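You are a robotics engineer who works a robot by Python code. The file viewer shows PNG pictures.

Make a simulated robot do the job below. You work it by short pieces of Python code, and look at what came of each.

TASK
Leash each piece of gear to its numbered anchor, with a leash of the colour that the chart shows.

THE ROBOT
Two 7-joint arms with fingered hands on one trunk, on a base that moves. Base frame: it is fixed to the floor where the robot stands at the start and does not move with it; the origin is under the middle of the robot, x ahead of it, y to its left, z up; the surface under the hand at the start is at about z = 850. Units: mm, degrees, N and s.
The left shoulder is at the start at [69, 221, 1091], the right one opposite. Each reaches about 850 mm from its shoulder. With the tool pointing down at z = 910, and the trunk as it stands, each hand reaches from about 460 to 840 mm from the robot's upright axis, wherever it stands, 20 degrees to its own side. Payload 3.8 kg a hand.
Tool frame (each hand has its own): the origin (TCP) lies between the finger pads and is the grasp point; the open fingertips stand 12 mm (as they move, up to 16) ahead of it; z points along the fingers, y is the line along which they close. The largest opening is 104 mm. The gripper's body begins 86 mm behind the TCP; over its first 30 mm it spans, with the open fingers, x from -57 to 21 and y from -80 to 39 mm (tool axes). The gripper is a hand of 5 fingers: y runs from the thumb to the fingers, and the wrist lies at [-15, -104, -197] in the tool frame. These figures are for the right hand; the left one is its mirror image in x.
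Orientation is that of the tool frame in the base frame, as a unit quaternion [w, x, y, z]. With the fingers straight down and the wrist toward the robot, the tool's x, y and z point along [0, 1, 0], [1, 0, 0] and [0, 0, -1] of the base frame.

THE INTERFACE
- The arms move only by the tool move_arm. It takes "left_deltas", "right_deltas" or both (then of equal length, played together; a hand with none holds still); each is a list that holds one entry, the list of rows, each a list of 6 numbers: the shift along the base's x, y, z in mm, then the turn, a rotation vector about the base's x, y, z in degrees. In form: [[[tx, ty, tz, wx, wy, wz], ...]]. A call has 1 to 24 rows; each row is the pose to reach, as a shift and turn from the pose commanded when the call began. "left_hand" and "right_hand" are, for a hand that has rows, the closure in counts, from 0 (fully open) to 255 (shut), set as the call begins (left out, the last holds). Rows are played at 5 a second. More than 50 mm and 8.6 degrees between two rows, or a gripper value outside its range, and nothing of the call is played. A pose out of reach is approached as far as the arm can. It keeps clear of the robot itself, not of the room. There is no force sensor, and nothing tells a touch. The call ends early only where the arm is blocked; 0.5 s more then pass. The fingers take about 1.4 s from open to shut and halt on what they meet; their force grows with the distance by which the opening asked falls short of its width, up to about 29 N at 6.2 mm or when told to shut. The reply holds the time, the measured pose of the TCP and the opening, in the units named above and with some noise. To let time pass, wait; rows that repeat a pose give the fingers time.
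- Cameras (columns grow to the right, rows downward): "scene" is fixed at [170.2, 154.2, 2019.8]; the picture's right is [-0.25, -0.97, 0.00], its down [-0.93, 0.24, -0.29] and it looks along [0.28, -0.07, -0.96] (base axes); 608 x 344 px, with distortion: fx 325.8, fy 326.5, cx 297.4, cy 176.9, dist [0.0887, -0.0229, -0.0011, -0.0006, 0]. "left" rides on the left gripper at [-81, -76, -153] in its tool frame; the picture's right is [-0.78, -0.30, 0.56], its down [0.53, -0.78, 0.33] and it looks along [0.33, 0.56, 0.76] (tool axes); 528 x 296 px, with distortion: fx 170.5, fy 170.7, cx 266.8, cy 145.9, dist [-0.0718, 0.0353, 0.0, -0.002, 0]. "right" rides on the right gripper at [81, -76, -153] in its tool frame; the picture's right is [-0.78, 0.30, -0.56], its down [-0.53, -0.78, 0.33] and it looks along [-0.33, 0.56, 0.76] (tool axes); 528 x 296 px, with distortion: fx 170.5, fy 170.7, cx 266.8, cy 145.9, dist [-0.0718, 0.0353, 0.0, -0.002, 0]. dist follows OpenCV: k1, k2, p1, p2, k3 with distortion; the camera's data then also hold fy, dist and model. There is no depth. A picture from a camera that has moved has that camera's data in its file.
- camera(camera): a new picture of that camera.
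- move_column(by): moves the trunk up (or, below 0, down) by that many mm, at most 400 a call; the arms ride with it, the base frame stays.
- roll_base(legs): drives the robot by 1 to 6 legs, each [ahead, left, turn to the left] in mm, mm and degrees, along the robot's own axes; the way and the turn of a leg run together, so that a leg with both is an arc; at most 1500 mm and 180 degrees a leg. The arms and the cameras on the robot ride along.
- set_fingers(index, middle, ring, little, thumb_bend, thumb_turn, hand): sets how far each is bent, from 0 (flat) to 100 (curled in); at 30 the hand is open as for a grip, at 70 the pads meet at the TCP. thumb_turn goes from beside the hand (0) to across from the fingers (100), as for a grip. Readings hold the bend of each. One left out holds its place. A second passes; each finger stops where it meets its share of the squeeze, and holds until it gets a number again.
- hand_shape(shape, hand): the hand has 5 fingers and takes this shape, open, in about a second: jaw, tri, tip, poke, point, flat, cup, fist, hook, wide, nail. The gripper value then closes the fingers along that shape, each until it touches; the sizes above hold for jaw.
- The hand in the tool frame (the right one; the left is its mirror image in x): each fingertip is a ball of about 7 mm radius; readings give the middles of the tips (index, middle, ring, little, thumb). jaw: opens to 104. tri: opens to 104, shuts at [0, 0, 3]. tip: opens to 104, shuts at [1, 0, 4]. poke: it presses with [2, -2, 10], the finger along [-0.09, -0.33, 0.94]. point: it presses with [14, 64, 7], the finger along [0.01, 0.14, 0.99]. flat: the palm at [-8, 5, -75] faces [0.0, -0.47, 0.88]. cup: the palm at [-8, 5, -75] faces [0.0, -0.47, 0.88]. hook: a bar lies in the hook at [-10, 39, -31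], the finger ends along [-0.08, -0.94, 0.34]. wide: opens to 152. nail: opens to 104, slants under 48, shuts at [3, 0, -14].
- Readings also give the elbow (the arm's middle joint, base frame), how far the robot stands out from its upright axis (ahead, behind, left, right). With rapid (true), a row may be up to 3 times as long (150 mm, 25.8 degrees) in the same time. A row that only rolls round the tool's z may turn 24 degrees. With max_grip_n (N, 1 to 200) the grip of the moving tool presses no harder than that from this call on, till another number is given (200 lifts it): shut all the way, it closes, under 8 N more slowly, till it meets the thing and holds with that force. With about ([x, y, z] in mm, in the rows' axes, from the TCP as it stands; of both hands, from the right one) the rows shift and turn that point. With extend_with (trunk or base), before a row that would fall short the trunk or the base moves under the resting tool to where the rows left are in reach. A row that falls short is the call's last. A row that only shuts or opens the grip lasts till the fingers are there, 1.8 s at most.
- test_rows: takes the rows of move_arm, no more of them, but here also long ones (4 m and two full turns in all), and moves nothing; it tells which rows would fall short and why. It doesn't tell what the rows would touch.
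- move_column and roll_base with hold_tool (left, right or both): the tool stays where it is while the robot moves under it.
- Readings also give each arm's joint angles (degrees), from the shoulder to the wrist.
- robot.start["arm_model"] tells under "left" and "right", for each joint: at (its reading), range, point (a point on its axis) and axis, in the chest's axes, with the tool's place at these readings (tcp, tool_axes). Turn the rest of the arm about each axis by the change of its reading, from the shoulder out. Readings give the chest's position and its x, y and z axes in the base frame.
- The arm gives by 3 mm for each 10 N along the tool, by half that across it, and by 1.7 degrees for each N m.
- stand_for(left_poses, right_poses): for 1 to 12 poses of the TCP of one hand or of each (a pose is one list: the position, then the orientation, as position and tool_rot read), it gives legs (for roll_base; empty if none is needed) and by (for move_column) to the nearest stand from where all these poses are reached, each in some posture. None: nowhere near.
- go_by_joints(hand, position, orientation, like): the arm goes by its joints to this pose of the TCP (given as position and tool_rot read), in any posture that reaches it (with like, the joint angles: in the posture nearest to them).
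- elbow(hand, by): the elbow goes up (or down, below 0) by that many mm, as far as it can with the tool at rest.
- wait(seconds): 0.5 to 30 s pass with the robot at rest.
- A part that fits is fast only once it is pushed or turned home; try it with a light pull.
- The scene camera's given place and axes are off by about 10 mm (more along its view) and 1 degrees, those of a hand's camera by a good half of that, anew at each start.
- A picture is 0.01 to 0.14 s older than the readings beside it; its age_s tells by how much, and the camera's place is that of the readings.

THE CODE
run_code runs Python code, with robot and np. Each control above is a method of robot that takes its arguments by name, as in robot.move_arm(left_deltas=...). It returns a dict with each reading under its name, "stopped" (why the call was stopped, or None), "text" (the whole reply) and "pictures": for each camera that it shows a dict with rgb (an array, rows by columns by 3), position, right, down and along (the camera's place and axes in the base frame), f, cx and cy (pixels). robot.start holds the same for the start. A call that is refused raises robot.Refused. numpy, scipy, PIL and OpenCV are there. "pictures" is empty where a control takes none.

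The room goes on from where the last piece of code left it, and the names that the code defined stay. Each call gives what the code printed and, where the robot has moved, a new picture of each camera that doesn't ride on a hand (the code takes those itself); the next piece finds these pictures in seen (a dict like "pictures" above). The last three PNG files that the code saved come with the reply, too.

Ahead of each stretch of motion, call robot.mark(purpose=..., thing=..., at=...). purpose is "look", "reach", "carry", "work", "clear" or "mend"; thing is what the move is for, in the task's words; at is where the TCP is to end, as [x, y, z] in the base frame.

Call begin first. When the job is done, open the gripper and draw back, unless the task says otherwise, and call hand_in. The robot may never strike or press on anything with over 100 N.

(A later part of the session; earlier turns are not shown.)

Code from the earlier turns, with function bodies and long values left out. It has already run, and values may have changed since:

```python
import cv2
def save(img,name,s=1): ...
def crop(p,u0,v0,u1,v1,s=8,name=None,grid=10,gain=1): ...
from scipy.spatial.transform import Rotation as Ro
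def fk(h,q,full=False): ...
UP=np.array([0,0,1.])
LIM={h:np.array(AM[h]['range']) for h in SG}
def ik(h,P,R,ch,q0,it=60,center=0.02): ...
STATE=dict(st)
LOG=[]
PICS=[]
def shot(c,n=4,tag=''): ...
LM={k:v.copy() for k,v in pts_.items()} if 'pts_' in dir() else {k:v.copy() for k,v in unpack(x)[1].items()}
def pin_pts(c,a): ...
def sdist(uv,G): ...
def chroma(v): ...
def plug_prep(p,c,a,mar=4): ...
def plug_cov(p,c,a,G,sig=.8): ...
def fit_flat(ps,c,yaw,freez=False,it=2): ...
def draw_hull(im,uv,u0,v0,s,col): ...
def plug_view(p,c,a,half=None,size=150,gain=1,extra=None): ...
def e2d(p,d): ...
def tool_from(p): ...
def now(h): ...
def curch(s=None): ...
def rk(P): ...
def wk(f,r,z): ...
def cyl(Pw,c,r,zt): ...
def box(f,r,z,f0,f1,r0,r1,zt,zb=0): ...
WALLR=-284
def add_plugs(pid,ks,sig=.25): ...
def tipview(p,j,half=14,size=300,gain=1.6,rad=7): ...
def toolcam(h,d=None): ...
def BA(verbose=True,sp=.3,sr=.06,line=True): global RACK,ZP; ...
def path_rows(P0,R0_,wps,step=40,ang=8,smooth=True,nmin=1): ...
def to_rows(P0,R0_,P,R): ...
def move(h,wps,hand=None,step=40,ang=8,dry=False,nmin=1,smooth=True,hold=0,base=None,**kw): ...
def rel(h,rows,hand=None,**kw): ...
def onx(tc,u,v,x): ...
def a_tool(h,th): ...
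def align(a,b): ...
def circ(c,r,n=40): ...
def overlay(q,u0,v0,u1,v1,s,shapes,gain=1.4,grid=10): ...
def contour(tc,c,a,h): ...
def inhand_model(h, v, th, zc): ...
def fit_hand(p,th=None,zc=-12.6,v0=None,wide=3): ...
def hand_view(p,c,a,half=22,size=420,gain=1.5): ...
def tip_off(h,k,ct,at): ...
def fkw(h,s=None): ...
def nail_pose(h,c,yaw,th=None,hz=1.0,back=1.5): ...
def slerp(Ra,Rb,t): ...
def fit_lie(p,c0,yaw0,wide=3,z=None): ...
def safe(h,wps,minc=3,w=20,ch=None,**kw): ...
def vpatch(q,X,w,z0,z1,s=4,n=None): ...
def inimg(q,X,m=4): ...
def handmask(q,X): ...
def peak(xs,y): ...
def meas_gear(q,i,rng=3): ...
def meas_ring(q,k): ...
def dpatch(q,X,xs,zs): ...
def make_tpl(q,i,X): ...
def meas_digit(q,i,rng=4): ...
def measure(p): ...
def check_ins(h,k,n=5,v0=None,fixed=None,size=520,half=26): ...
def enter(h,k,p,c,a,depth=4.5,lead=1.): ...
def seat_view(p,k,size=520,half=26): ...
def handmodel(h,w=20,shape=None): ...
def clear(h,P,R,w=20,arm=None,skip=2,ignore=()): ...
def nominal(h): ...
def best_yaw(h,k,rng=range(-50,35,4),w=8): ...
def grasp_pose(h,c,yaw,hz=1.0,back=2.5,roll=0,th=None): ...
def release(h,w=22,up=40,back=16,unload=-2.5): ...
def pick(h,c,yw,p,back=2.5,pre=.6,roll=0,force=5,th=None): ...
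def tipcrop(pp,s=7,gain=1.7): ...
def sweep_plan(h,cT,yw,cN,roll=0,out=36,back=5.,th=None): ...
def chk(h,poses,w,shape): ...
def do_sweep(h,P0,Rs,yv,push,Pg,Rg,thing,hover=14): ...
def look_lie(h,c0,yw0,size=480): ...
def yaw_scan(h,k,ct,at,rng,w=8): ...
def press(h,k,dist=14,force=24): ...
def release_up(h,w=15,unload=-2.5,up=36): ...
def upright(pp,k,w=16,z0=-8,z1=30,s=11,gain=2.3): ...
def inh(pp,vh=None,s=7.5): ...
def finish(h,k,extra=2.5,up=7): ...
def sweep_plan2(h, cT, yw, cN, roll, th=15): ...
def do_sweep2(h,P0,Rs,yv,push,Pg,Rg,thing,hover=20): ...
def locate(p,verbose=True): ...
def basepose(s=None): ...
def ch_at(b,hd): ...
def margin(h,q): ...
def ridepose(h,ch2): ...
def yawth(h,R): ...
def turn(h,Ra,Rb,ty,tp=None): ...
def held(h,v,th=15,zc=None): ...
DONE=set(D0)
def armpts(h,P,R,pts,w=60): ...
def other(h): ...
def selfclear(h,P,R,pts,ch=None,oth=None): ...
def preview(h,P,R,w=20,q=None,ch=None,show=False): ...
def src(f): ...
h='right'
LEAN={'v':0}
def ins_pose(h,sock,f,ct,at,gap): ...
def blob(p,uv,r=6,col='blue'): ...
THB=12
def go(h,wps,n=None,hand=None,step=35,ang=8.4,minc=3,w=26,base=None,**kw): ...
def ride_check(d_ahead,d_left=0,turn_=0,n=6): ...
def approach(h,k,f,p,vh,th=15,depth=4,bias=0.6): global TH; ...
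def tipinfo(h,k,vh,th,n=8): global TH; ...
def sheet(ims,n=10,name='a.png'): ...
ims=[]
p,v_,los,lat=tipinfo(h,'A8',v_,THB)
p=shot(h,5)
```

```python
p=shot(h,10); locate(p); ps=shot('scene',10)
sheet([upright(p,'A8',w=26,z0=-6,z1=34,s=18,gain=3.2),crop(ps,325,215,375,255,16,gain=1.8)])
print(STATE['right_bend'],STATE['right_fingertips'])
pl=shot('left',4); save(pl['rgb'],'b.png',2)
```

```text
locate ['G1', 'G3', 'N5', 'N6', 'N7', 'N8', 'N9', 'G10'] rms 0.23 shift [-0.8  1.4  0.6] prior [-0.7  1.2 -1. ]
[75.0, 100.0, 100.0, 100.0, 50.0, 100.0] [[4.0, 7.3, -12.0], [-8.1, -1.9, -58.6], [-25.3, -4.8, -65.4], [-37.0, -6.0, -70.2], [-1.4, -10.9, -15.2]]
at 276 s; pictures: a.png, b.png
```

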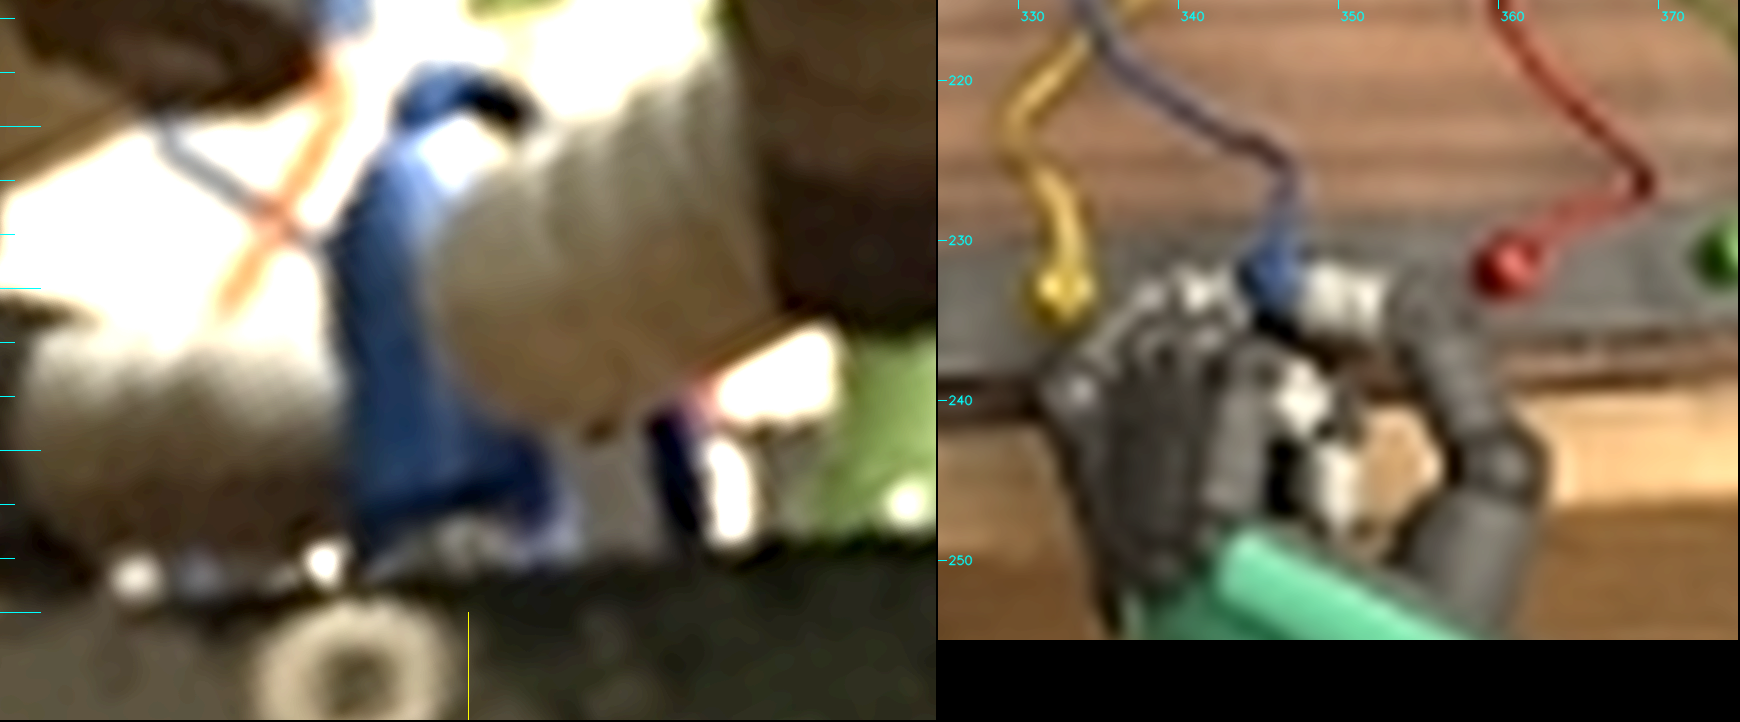

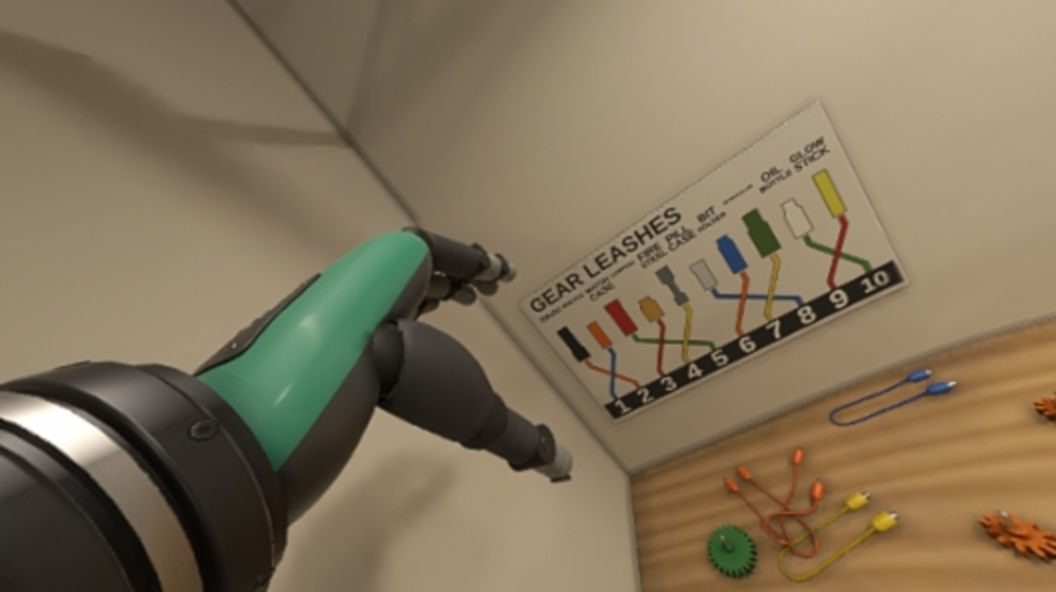

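```python
P_,R_,q=p['loc']
Cp=LM['A8']+UP*(5.2+9); Pt=Cp-R_@np.array([9.8,-1.6,-13.2]); print(Pt,P_,R_@a_tool(h,12))
cmd=np.array([283.1,-30.4,885.1])
robot.mark(purpose='mend',thing='blue leash plug in anchor 8',at=Pt.round(0).tolist())
r=rel(h,[(P_-cmd)*.5,(P_-cmd)*.95])
cmd=cmd+(P_-cmd)*.95
d=Pt-cmd
r=rel(h,[[0,0,0],[0,0,0],[0,0,0],d*.3,d*.65,d],hand=int(round(255*(1-15/104))))
cmd=Pt.copy()
p=shot(h,8); print(locate(p)[0].round(1),Pt.round(1))
sheet([upright(p,'A8',w=22,z0=-6,z1=34,s=14,gain=2.8),inh(p),seat_view(p,'A8',560)])
```

```text
[284.729 -31.799 902.765] [281.901 -29.651 893.111] [ 0.001 -0.038 -0.999]
right at [282.6 -31.2 893.6] moved [-0.1 -0.2  1.1] [ 0.1  0.4 -0.1] w 4.4 tips [4.0, 7.3, -12.0] [0.9, -12.1, -15.0] t 276.2
right at [283.8 -30.8 903.4] moved [1.2 0.4 9.9] [ 0.  -0.1  0.2] w 15.4 tips [3.2, 15.0, -13.6] [3.5, -16.6, -15.7] t 279.1
locate ['G1', 'G2', 'G3', 'G4', 'N5', 'N6', 'N7', 'N8', 'N9', 'G10'] rms 0.27 shift [-0.3 -0.1 -0.2] prior [ 0.8  0.3 -0.5]
[283.5 -31.  903.2] [284.7 -31.8 902.8]
at 279 s; pictures: scene, a.png
```

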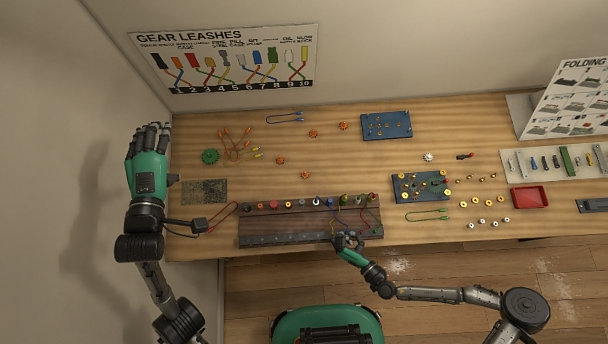

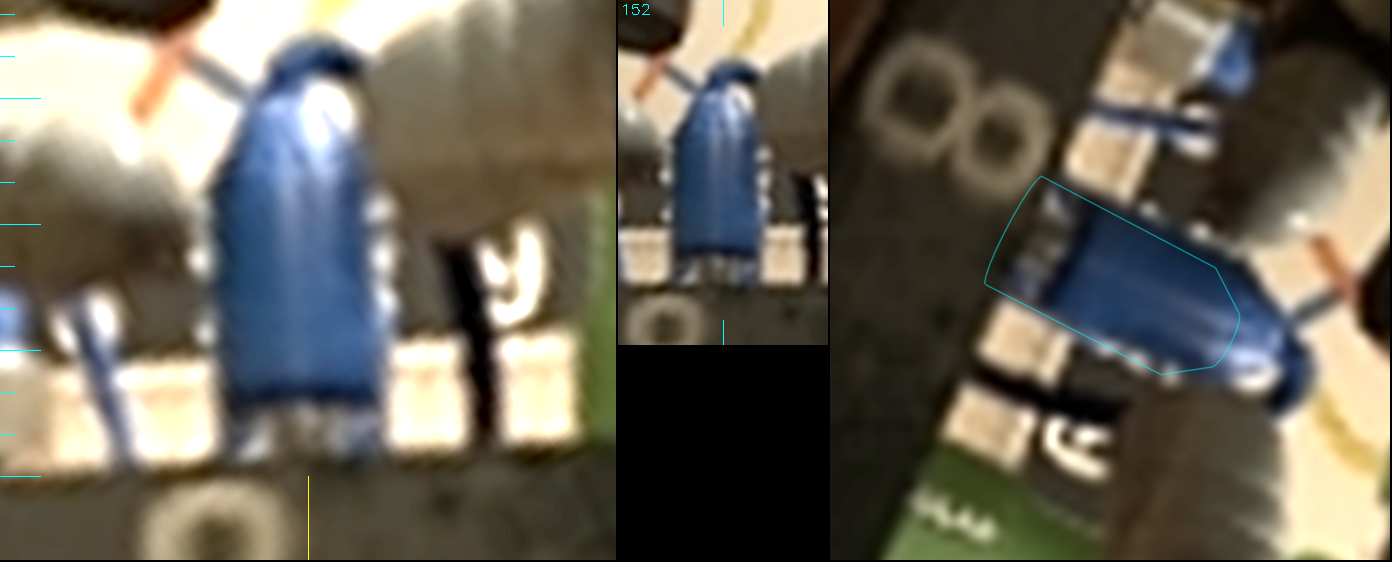

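```python
robot.mark(purpose='work',thing='leash plug into anchor 8',at=[284,-32,895])
r=rel(h,[[.9,-.8,-.4]])
r=rel(h,[[0,0,0]],hand=255,max_grip_n=29)
pA=shot(h,5); locate(pA)
r=rel(h,[[0,0,-2.5],[0,0,-5],[0,0,-7.5],[0,0,-10]])
p=shot(h,8); print(locate(p)[0].round(1))
sheet([upright(pA,'A8'),upright(p,'A8'),seat_view(p,'A8',418)])
```

```text
right at [284.7 -33.2 901.9] moved [ 0.8 -2.4 -1.5] [-0.1  0.1 -0.1] w 15.4 tips [3.2, 15.0, -13.6] [3.5, -16.6, -15.7] t 279.6
right at [284.3 -32.8 902.3] moved [-0.4  0.5  0.4] [ 0.1 -0.   0. ] w 6.9 tips [4.4, 9.4, -14.2] [2.9, -10.0, -16.2] t 280.8
locate ['G1', 'G2', 'G3', 'G4', 'N5', 'N6', 'N7', 'N8', 'N9', 'G10'] rms 0.26 shift [-0.2  0.8 -0.5] prior [ 0.7  1.2 -1. ]
right at [284.2 -33.  898.8] moved [-0.1 -0.2 -3.5] [ 0.2 -0.4  0. ] w 6.2 tips [2.7, 10.2, -13.9] [0.9, -10.1, -16.1] t 281.9
locate ['G1', 'G2', 'G3', 'N5', 'N6', 'N7', 'N8', 'N9', 'G10'] rms 0.25 shift [-0.2  1.7  0.7] prior [ 0.2  1.9 -1. ]
[284.  -31.3 899.6]
at 282 s; pictures: scene, a.png
```

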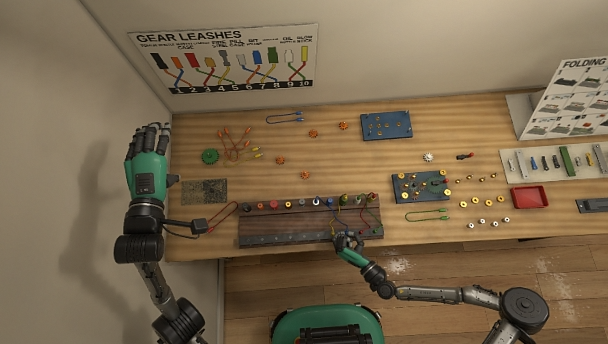

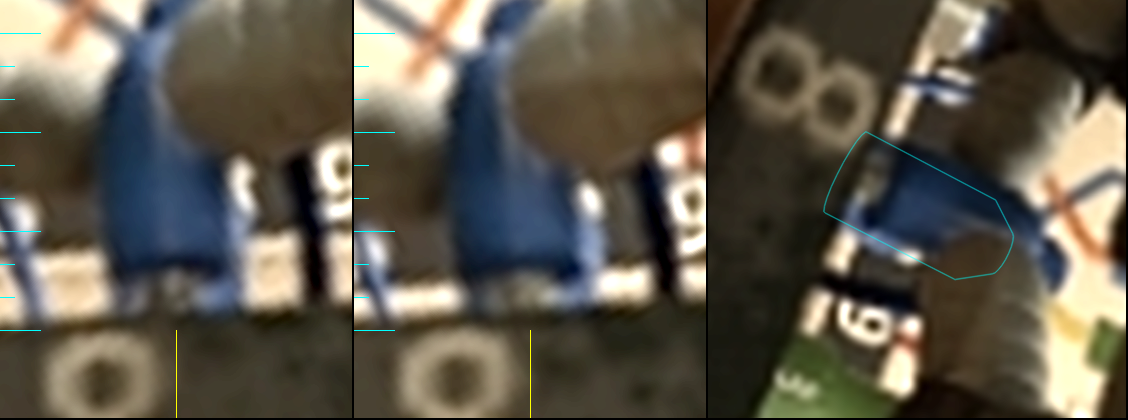

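```python
s_=-lat*2.4-los*.4
r=rel(h,[UP*3+s_*.15,UP*5.5+s_*.6,UP*5.5+s_,UP*3.5+s_,UP*1.5+s_,s_])
p=shot(h,8); print(locate(p)[0].round(1))
sheet([upright(p,'A8'),seat_view(p,'A8',418)])
```

```text
right at [284.  -32.2 899.2] moved [-0.1  0.8  0.4] [-0.1  0.1  0.1] w 6.1 tips [2.7, 10.2, -13.9] [0.9, -10.1, -16.1] t 283.2
locate ['G1', 'G3', 'N5', 'N6', 'N7', 'N8', 'N9', 'G10'] rms 0.32 shift [0.2 0.1 0.4] prior [ 0.3  0.5 -0.9]
[284.2 -32.1 899.7]
at 283 s; pictures: scene, a.png
```

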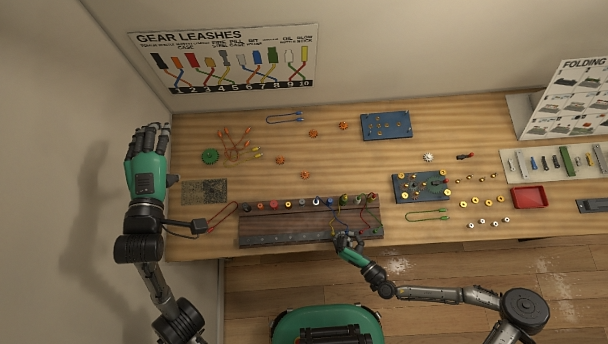

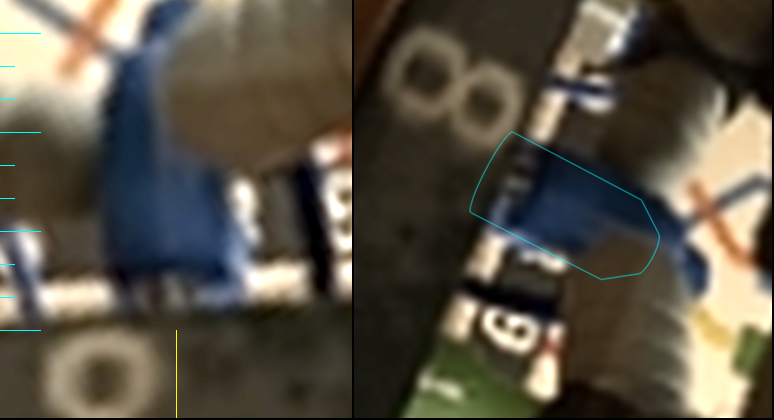

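```python
robot.mark(purpose='mend',thing='blue leash plug in anchor 8',at=[283,-33,904])
r=rel(h,[UP*4,UP*7.5-los*.5,UP*9.5-los*1.1,UP*11.3-los*1.4])
p=shot(h,8); print(locate(p)[0].round(1)); ps=shot('scene',10)
sheet([upright(p,'A8',w=16,z0=-6,z1=30,s=16,gain=2.8),inh(p),crop(ps,325,220,368,250,19,gain=1.8)])
```

```text
right at [282.8 -34.9 902.1] moved [-1.2 -2.7  2.9] [-0.   0.5 -0.2] w 5.7 tips [3.6, 8.6, -14.4] [4.9, -11.3, -16.1] t 284.5
locate ['G1', 'G2', 'G3', 'G4', 'N5', 'N6', 'N7', 'N8', 'N9', 'G10'] rms 0.29 shift [0.2 0.4 0. ] prior [ 0.6  1.3 -0.8]
[283.  -34.4 902.1]
at 285 s; pictures: scene, a.png
```

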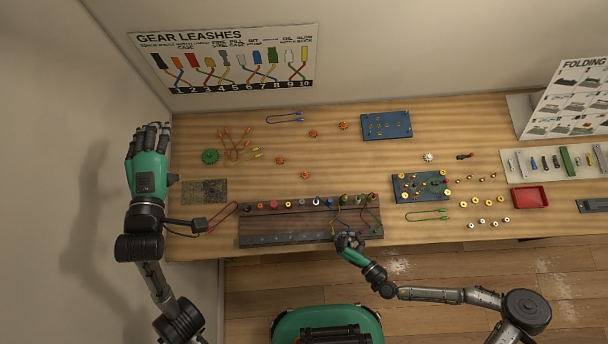

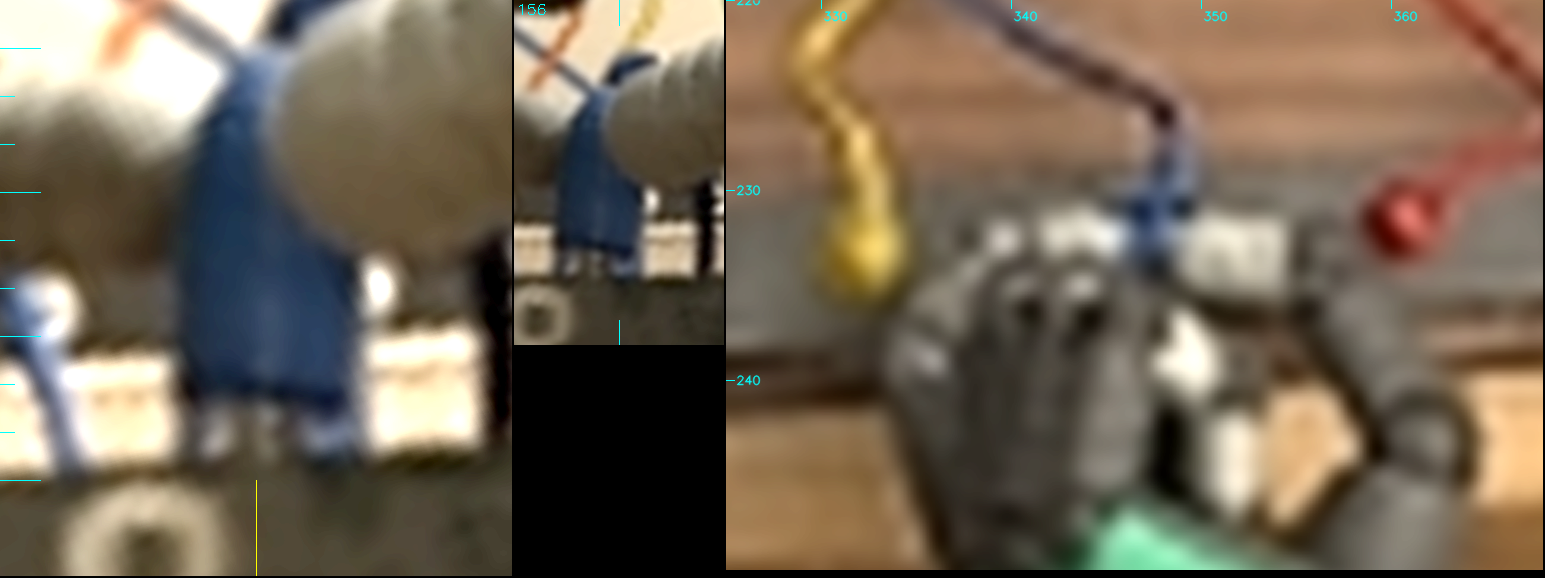

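```python
robot.mark(purpose='work',thing='leash plug into anchor 8',at=[283,-33,896])
r=rel(h,[-UP*2.5+lat*.5,-UP*4.5+lat*.8,-UP*5.5+lat*.8-los*.9,-UP*6.5+lat*.1-los*.6,-UP*7.5+lat*.1+los*.5,-UP*8.5+lat*.5])
p=shot(h,8); print(locate(p)[0].round(1))
sheet([upright(p,'A8',w=16,z0=-6,z1=30,s=16,gain=2.8),inh(p),seat_view(p,'A8',560)])
```

```text
right at [284.9 -35.3 900.2] moved [ 2.1 -0.4 -1.9] [-0.  -0.5  0.1] w 5.7 tips [3.6, 8.6, -14.4] [3.2, -10.3, -15.7] t 285.9
locate ['N7', 'N8', 'N9', 'G10'] rms 0.36 shift [-1.   1.9  0.4] prior [-0.9  1.8 -0.7]
[283.9 -33.5 900.6]
at 286 s; pictures: scene, a.png
```

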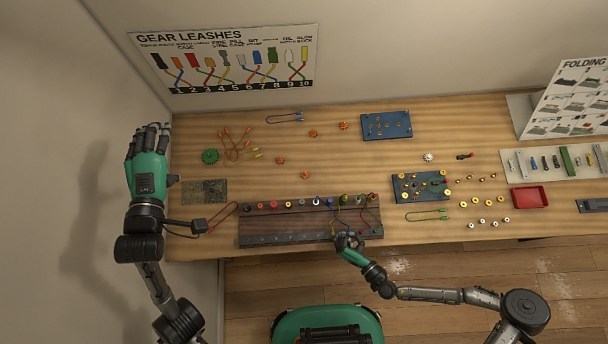

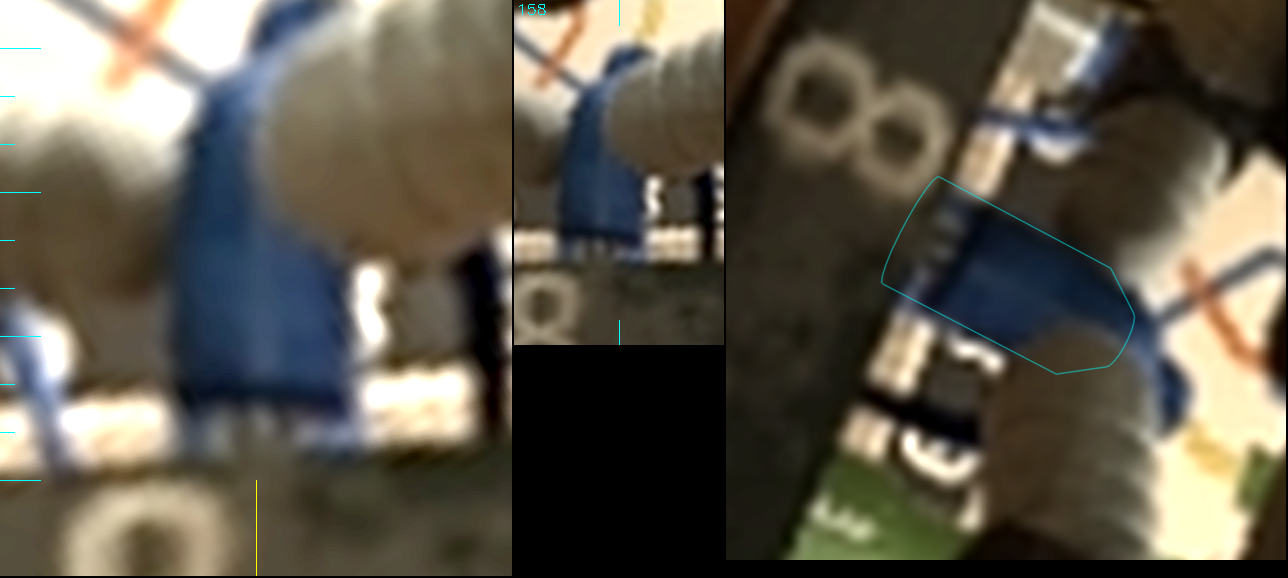

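```python
P_,R_,q=p['loc']
qq,e,pts=ik(h,P_,R_,curch(),np.array(STATE['right_joint angles']))
print(clear(h,P_,R_,5.7,pts,ignore=('A8',)), STATE['right_elbow'],STATE['right_joint angles'])
for l in LOG:
    P2=np.array(l['right_position'])
    if l['right_grip_width']<9 and P2[2]<912 and P2[0]<300: print(l['time'],P2,l['right_grip_width'],l['right_fingertips'][0],l['right_fingertips'][4])
crop(p,190,110,350,270,7,name='b.png',gain=2.4);
```

```text
[(2.1, 'plugA9', 15), (3.2, 'plugA7', 27), (9.3, 'rail', 3)] [-35.8, -374.1, 1083.3] [104.3, 55.8, -120.8, 135.4, -24.8, -48.3, 23.8]
64.1 [275.7 -81.7 902.3] 6.6 [4.8, 8.9, -12.5] [3.3, -13.2, -16.0]
65.4 [275.  -80.4 896. ] 6.8 [3.8, 9.1, -13.8] [2.0, -12.9, -14.9]
67.0 [275.2 -80.2 893.3] 4.8 [3.6, 8.0, -14.4] [1.0, -10.7, -16.8]
68.0 [275.5 -80.2 887.6] 4.5 [3.6, 8.0, -14.4] [0.0, -10.8, -16.2]
68.6 [275.3 -80.6 887.2] 4.5 [3.6, 8.0, -14.4] [0.0, -10.8, -16.2]
69.5 [275.4 -83.1 888.3] 4.5 [3.6, 8.0, -14.4] [3.0, -12.3, -16.3]
124.4 [ 268.7 -123.2  906.1] 5.1 [5.1, 8.0, -12.8] [2.8, -12.4, -15.0]
125.7 [ 267.3 -120.2  900.6] 5.1 [5.1, 8.0, -12.8] [2.4, -13.3, -15.0]
127.5 [ 266.1 -122.7  899.4] 5.2 [4.9, 8.0, -14.1] [2.7, -13.0, -15.8]
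129.0 [ 263.2 -122.   890.5] 4.0 [3.7, 8.4, -12.6] [1.3, -12.3, -15.2]
130.2 [ 264.9 -122.4  891.3] 4.0 [3.7, 8.4, -12.6] [2.6, -12.1, -14.5]
188.0 [291.6  13.3 909.3] 5.6 [3.6, 8.6, -12.9] [2.1, -13.3, -15.7]
189.3 [293.6  15.4 901. ] 5.2 [3.6, 8.6, -12.9] [2.1, -13.3, -15.7]
190.4 [292.9  15.3 898.5] 4.1 [4.5, 8.2, -13.1] [1.1, -11.9, -15.2]
192.2 [289.5  13.7 894. ] 4.2 [4.5, 8.2, -13.1] [1.6, -12.5, -14.7]
193.6 [291.6  14.5 888.8] 3.9 [4.5, 8.2, -13.1] [0.8, -11.6, -15.1]
194.9 [291.9  14.2 889.3] 3.8 [4.5, 8.2, -13.1] [1.3, -12.4, -15.3]
270.0 [283.3 -30.5 908.5] 6.0 [3.8, 9.4, -12.7] [3.1, -12.9, -14.8]
271.5 [280.8 -29.2 900.3] 5.7 [3.8, 9.4, -12.7] [2.1, -12.7, -15.2]
273.1 [281.3 -29.1 899.7] 5.8 [3.6, 9.4, -14.3] [2.1, -12.7, -15.2]
274.2 [282.7 -29.6 897.3] 4.5 [4.0, 7.3, -12.0] [2.4, -12.2, -15.4]
275.5 [282.8 -29.6 890.4] 4.4 [4.0, 7.3, -12.0] [-1.4, -10.9, -15.2]
276.2 [282.9 -29.5 893.1] 4.4 [4.0, 7.3, -12.0] [0.9, -12.1, -15.0]
280.8 [285.5 -31.  900.1] 6.9 [4.4, 9.4, -14.2] [2.9, -10.0, -16.2]
281.9 [285.4 -30.7 897.4] 6.2 [2.7, 10.2, -13.9] [0.9, -10.1, -16.1]
283.2 [284.8 -31.8 898.3] 6.1 [2.7, 10.2, -13.9] [0.9, -10.1, -16.1]
284.5 [284.4 -33.2 900.3] 5.7 [3.6, 8.6, -14.4] [4.9, -11.3, -16.1]
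285.9 [284.1 -33.1 898.2] 5.7 [3.6, 8.6, -14.4] [3.2, -10.3, -15.7]
at 286 s; pictures: b.png
```

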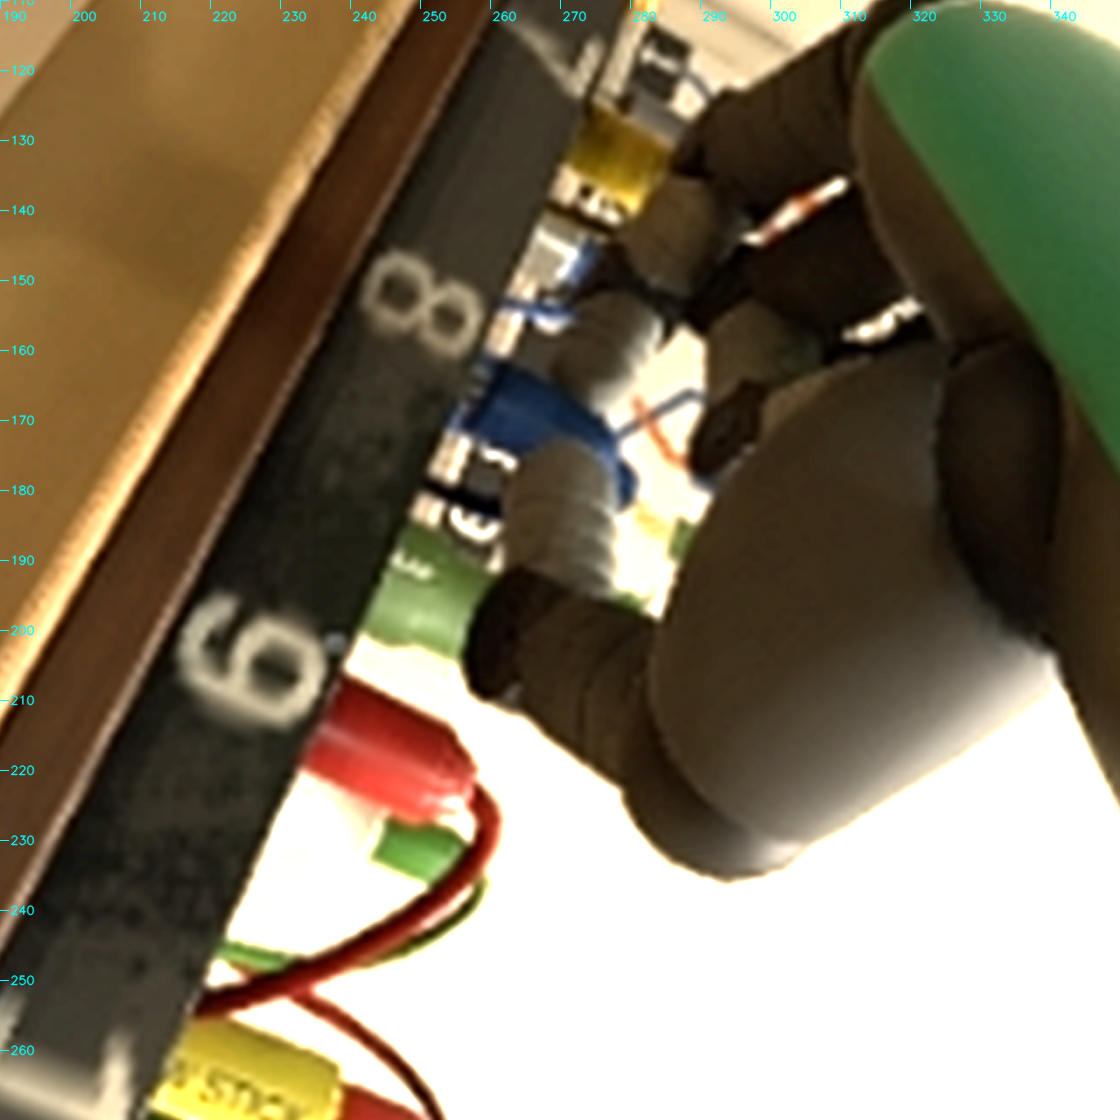

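```python
r=rel(h,[-UP*1.3-los*.3,-UP*2.6-los*.6,-UP*3.8-los*.8,-UP*5-los*.8])
p=shot(h,8); print(locate(p)[0].round(1))
sheet([upright(p,'A8',w=16,z0=-6,z1=30,s=16,gain=2.8),inh(p),seat_view(p,'A8',560)])
```

```text
right at [282.9 -35.  895.2] moved [-2.1  0.3 -5. ] [ 0.1  0.  -0. ] w 5.7 tips [3.6, 8.6, -14.4] [3.2, -10.3, -15.7] t 287.1
locate ['G1', 'G3', 'N5', 'N6', 'N7', 'N8', 'N9'] rms 0.11 shift [-0.9  1.5  0.9] prior [ 0.8  0.9 -0.2]
[282.  -33.5 896.1]
at 287 s; pictures: scene, a.png
```

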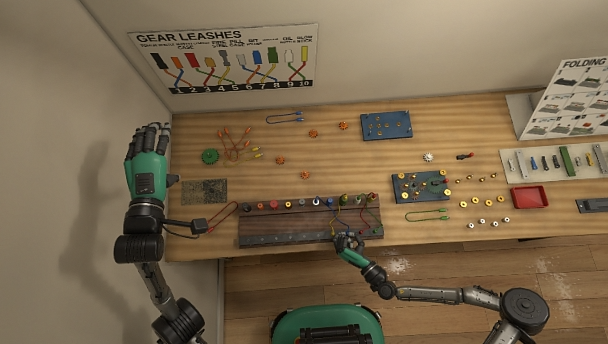

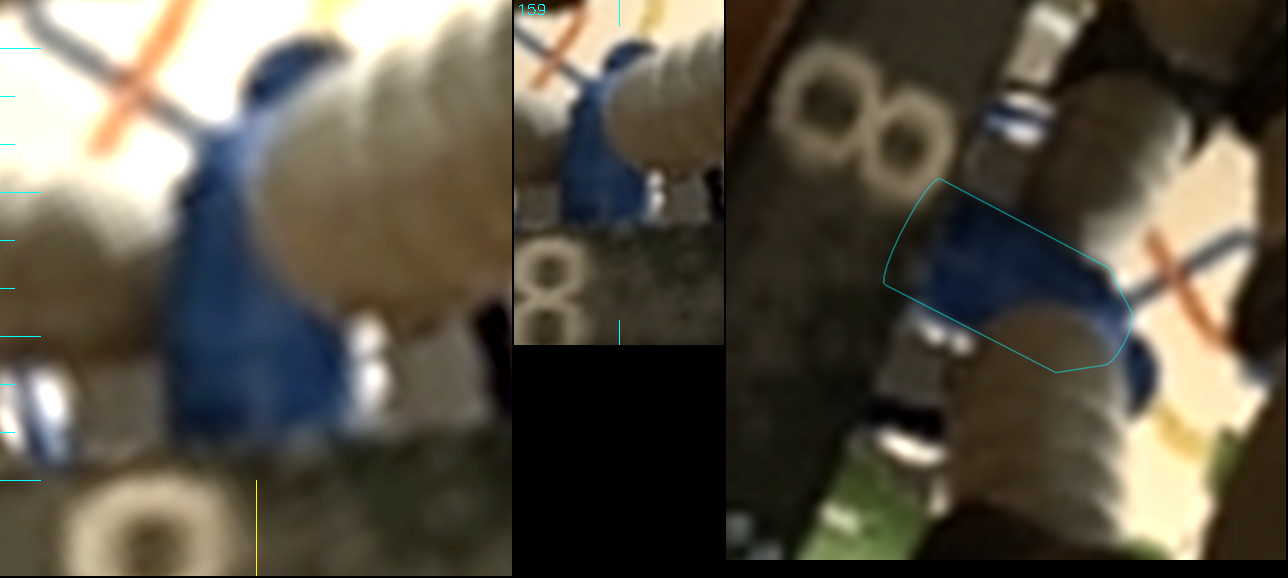

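```python
p=finish(h,'A8',extra=1.8,up=8.5)
print(p['loc'][0].round(1))
sheet([upright(p,'A8'),seat_view(p,'A8',418)])
```

```text
right at [282.2 -33.9 895.9] moved [-0.7  1.1  0.7] [-0.2  0.5 -0. ] w 5.9 tips [3.6, 8.6, -14.4] [3.8, -11.1, -16.7] t 288.3
locate ['G1', 'G3', 'N5', 'N6', 'N7', 'N8', 'N9', 'G10'] rms 0.31 shift [0.1 0.6 1. ] prior [ 0.5  0.6 -0.3]
[282.3 -33.3 896.9]
at 288 s; pictures: scene, a.png
```

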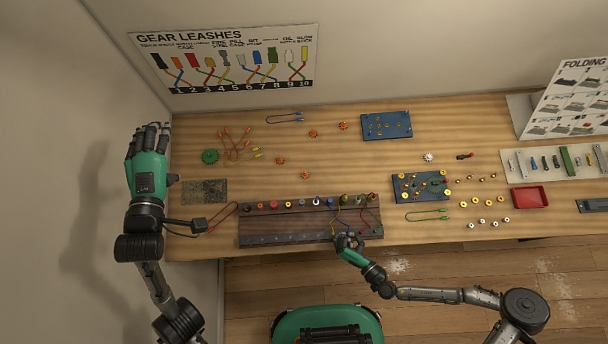

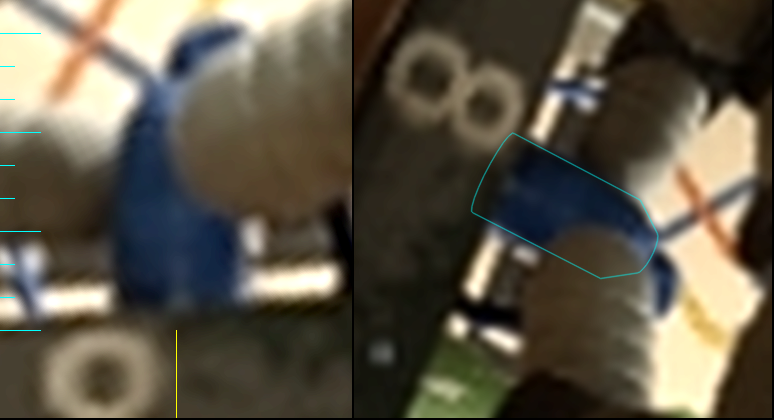

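```python
D0=set(DONE); print(D0)
def bestopt(h,k,done,w=7):
    global DONE
    old=set(DONE); DONE.clear(); DONE.update(done); c,a=nominal(h); out=[]
    for lean in (0,3,6):
        LEAN['v']=lean
        for f in range(-50,31,2):
            cl=clear(h,*ins_pose(h,LM[k],f,c,a,0),w,ignore=(k,'rail') if k[0]=='A' else (k,)); out.append((cl[0][0]-lean*.15,f,lean,[(x[0],x[1],x[2]) for x in cl[:2]]))
    LEAN['v']=0; DONE.clear(); DONE.update(old); o=max(out); return o[1:]
ALL={'G%d'%i for i in range(1,11)}|{'A%d'%i for i in range(1,11)}
for k in ['G1','G2','G3','G4','G5','G7','A1','A2','A3','A4','A5','A6']:
    for hh in ('left','right'):
        print(k,hh,'first',bestopt(hh,k,D0),'| last',bestopt(hh,k,ALL-{k}))
```

```text
{'A10', 'G9', 'A8', 'G10', 'A7', 'G8', 'G6', 'A9'}
G1 left first (-48, 0, [(36.7, 'table', 62), (37.1, 'G2', 3)]) | last (-50, 0, [(28.5, 'plugG2', 3), (36.7, 'table', 62)])
G1 right first (-50, 3, [(33.2, 'G2', 15), (35.2, 'rail', 62)]) | last (-50, 0, [(22.5, 'plugG2', 15), (29.8, 'rail', 62)])
G2 left first (-4, 0, [(-1.4, 'G3', 6), (-1.4, 'G1', 15)]) | last (-8, 0, [(-2.3, 'G1', 15), (-2.2, 'plugG3', 27)])
G2 right first (30, 6, [(-1.2, 'G3', 17), (13.9, 'rail', 62)]) | last (-20, 0, [(-2.8, 'plugG1', 27), (-2.3, 'G3', 15)])
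G3 left first (30, 3, [(28.4, 'G2', 15), (29.3, 'rail', 62)]) | last (4, 0, [(8.3, 'plugG2', 15), (8.5, 'plugG4', 6)])
G3 right first (-8, 6, [(24.5, 'G2', 5), (24.9, 'rail', 62)]) | last (-12, 0, [(9.5, 'plugG4', 15), (10.3, 'plugG2', 27)])
G4 left first (2, 3, [(-4.7, 'G5', 27), (-2.8, 'G3', 15)]) | last (2, 3, [(-4.7, 'G5', 27), (-2.8, 'G3', 15)])
G4 right first (-14, 0, [(-1.7, 'G3', 27), (-1.5, 'G5', 15)]) | last (-12, 0, [(-2.0, 'plugG3', 27), (-1.9, 'G5', 15)])
G5 left first (-50, 6, [(27.6, 'rail', 62), (27.7, 'plugG6', 3)]) | last (-8, 0, [(13.2, 'plugG4', 15), (13.8, 'plugG6', 6)])
G5 right first (-50, 0, [(23.8, 'plugG6', 15), (27.5, 'rail', 62)]) | last (-50, 6, [(13.1, 'plugG4', 7), (21.5, 'plugG6', 15)])
G7 left first (-18, 0, [(1.8, 'plugG8', 27), (3.7, 'plugG6', 17)]) | last (-18, 0, [(1.8, 'plugG8', 27), (3.6, 'plugA5', 62)])
G7 right first (-26, 0, [(2.7, 'G8', 15), (3.0, 'plugG6', 7)]) | last (-26, 0, [(2.7, 'G8', 15), (3.0, 'plugG6', 7)])
A1 left first (30, 0, [(26.8, 'board', 3), (36.8, 'table', 3)]) | last (-42, 0, [(18.1, 'plugA2', 27), (18.5, 'table', 62)])
A1 right first (16, 0, [(26.8, 'board', 3), (31.2, 'table', 62)]) | last (-50, 0, [(18.6, 'plugA2', 15), (26.8, 'board', 3)])
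A2 left first (30, 0, [(26.8, 'board', 3), (36.8, 'table', 3)]) | last (-10, 0, [(1.9, 'plugA1', 15), (2.3, 'plugA3', 27)])
A2 right first (16, 0, [(26.8, 'board', 3), (31.1, 'table', 62)]) | last (-12, 0, [(1.9, 'plugA1', 27), (2.1, 'plugA3', 15)])
A3 left first (30, 0, [(26.8, 'board', 3), (36.8, 'table', 3)]) | last (-10, 0, [(1.9, 'plugA2', 15), (2.3, 'plugA4', 27)])
A3 right first (16, 0, [(26.8, 'board', 3), (31.1, 'table', 62)]) | last (-12, 0, [(1.9, 'plugA2', 27), (2.1, 'plugA4', 15)])
A4 left first (30, 0, [(26.8, 'board', 3), (36.8, 'table', 3)]) | last (-10, 0, [(1.9, 'plugA3', 15), (2.3, 'plugA5', 27)])
A4 right first (16, 0, [(26.8, 'board', 3), (31.0, 'table', 62)]) | last (-12, 0, [(1.9, 'plugA3', 27), (2.0, 'plugA5', 15)])
A5 left first (30, 0, [(26.8, 'board', 3), (27.8, 'plugA7', 10)]) | last (-8, 0, [(1.8, 'plugA6', 27), (2.1, 'plugA4', 15)])
A5 right first (10, 0, [(26.8, 'board', 3), (27.8, 'plugA7', 21)]) | last (-12, 0, [(1.9, 'plugA4', 27), (2.1, 'plugA6', 15)])
A6 left first (-42, 0, [(18.1, 'plugA7', 27), (18.2, 'table', 62)]) | last (-10, 0, [(1.8, 'plugA5', 15), (2.3, 'plugA7', 27)])
A6 right first (-50, 0, [(18.6, 'plugA7', 15), (26.8, 'board', 3)]) | last (-12, 0, [(1.9, 'plugA5', 27), (2.0, 'plugA7', 15)])
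at 288 s; pictures: none, as the robot has not moved
```

```python
def ik_e(h,P,R,ch,q0,ez,it=60):
    c,Cx=ch; Pl=Cx.T@(P-c); Rl=Cx.T@R; q=np.array(q0,float); lo,hi=LIM[h].T; up=Cx.T@UP
    for i in range(it):
        p,T,pts,axs=fk(h,q,True)
        e=np.r_[Pl-p,200*Ro.from_matrix(Rl@T.T).as_rotvec()]
        J=np.vstack([np.cross(axs,p-pts).T,200*axs.T]); Je=np.r_[np.cross(axs[:3],pts[3]-pts[:3])@up,0,0,0,0]
        wz=.3 if i<it-12 else 0
        J=np.vstack([J,wz*Je]); e=np.r_[e,wz*(ez-(Cx@pts[3]+c)[2])]
        dq=J.T@np.linalg.solve(J@J.T+100*np.eye(7),e); m=np.abs(dq).max()
        if m>.3: dq*=.3/m
        q=np.clip(q+np.degrees(dq),lo,hi)
    p,T,pts,axs=fk(h,q,True); e=np.r_[Pl-p,200*Ro.from_matrix(Rl@T.T).as_rotvec()]
    return q,np.linalg.norm(e),pts@Cx.T+c
def chb(fb,rb,hd=-10.): return ch_at(wk(fb,rb,0),hd)
print(LIM['left'].T, rk(basepose()[0]))
P_,T,pts,_=fk('left',STATE['left_joint angles'],True); print(np.linalg.norm(pts[3]-pts[1]),np.linalg.norm(pts[5]-pts[3]))
qL=np.array([100,45,-90,120,10,-50,10.])
c0,a0=nominal('left')
def margin(h,q): return float(np.min(np.minimum(q-LIM[h][:,0],LIM[h][:,1]-q)))
for k,f in (('G1',-14),('G2',-6),('G3',-8),('G5',-8),('G7',-18),('A1',-10),('A2',-10),('A4',-10),('A6',-10)):
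    P_,R_=ins_pose('left',LM[k],f,c0,a0,0)
    for fb in ((-470,-540) if k[0]=='G' else (-470,-540,-610)):
        o=[]
        for rb in (300,380,460,540):
            q,e,pts=ik_e('left',P_,R_,chb(fb,rb),qL,1030); o.append('r%d: e%.0f wall %.0f m%.0f j4 %.0f'%(rb,e,rk(pts[3])[1]-WALLR-65,margin('left',q),q[3]))
        print(k,fb,' | '.join(o))
```

```text
[[ -66.  -23. -147.    2. -164. -115. -172.]
 [ 170.  147.  147.  144.  164.  115.  172.]] (np.float64(-610.4341279382853), np.float64(280.69452409084215))
293.45547361822616 329.2805164628325
G1 -470 r300: e0 wall 22 m13 j4 131 | r380: e0 wall 106 m25 j4 119 | r460: e0 wall 183 m26 j4 103 | r540: e0 wall 256 m22 j4 85
G1 -540 r300: e7 wall 7 m0 j4 118 | r380: e0 wall 91 m3 j4 107 | r460: e0 wall 171 m1 j4 92 | r540: e6 wall 245 m0 j4 72
G2 -470 r300: e0 wall 17 m4 j4 140 | r380: e0 wall 107 m13 j4 131 | r460: e0 wall 190 m25 j4 118 | r540: e0 wall 266 m26 j4 103
G2 -540 r300: e0 wall 11 m17 j4 127 | r380: e4 wall 91 m0 j4 119 | r460: e0 wall 173 m7 j4 107 | r540: e0 wall 252 m5 j4 92
G3 -470 r300: e7 wall 11 m0 j4 143 | r380: e0 wall 102 m8 j4 136 | r460: e0 wall 189 m19 j4 125 | r540: e0 wall 268 m27 j4 111
G3 -540 r300: e0 wall 13 m14 j4 130 | r380: e17 wall 86 m0 j4 124 | r460: e0 wall 172 m5 j4 114 | r540: e0 wall 252 m8 j4 101
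G5 -470 r300: e21 wall 21 m0 j4 144 | r380: e13 wall 87 m0 j4 144 | r460: e0 wall 180 m6 j4 138 | r540: e0 wall 268 m16 j4 128
G5 -540 r300: e0 wall 37 m12 j4 132 | r380: e0 wall 95 m13 j4 131 | r460: e9 wall 165 m0 j4 126 | r540: e0 wall 252 m4 j4 116
G7 -470 r300: e0 wall 63 m5 j4 139 | r380: e0 wall 101 m2 j4 142 | r460: e18 wall 165 m0 j4 140 | r540: e0 wall 256 m11 j4 133
G7 -540 r300: e0 wall 80 m18 j4 126 | r380: e0 wall 117 m16 j4 128 | r460: e0 wall 177 m18 j4 126 | r540: e0 wall 251 m24 j4 120
A1 -470 r300: e0 wall 93 m0 j4 144 | r380: e0 wall 170 m8 j4 131 | r460: e0 wall 234 m12 j4 115 | r540: e0 wall 293 m19 j4 97
A1 -540 r300: e0 wall 38 m9 j4 135 | r380: e0 wall 123 m21 j4 123 | r460: e0 wall 198 m24 j4 109 | r540: e0 wall 267 m23 j4 90
A1 -610 r300: e0 wall 14 m2 j4 125 | r380: e0 wall 97 m11 j4 114 | r460: e0 wall 176 m12 j4 99 | r540: e0 wall 252 m5 j4 81
A2 -470 r300: e63 wall 88 m0 j4 144 | r380: e0 wall 174 m5 j4 139 | r460: e0 wall 244 m9 j4 125 | r540: e0 wall 306 m14 j4 108
A2 -540 r300: e0 wall 29 m3 j4 141 | r380: e0 wall 121 m13 j4 131 | r460: e0 wall 202 m23 j4 118 | r540: e0 wall 274 m24 j4 102
A2 -610 r300: e61 wall 10 m0 j4 130 | r380: e0 wall 96 m7 j4 121 | r460: e0 wall 177 m12 j4 108 | r540: e0 wall 255 m11 j4 92
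A4 -470 r300: e177 wall 61 m0 j4 144 | r380: e84 wall 166 m0 j4 144 | r460: e0 wall 254 m3 j4 141 | r540: e0 wall 327 m8 j4 128
A4 -540 r300: e36 wall 11 m0 j4 144 | r380: e0 wall 106 m2 j4 142 | r460: e0 wall 200 m11 j4 133 | r540: e0 wall 282 m23 j4 121
A4 -610 r300: e0 wall 15 m9 j4 135 | r380: e0 wall 85 m0 j4 131 | r460: e0 wall 175 m5 j4 123 | r540: e0 wall 257 m11 j4 111
A6 -470 r300: e143 wall 21 m0 j4 144 | r380: e191 wall 131 m0 j4 144 | r460: e105 wall 243 m0 j4 144 | r540: e0 wall 333 m1 j4 143
A6 -540 r300: e24 wall 40 m0 j4 144 | r380: e40 wall 91 m0 j4 144 | r460: e0 wall 178 m0 j4 144 | r540: e0 wall 278 m9 j4 135
A6 -610 r300: e0 wall 54 m10 j4 134 | r380: e0 wall 99 m9 j4 135 | r460: e0 wall 170 m12 j4 132 | r540: e0 wall 254 m2 j4 125
at 288 s; pictures: none, as the robot has not moved
```

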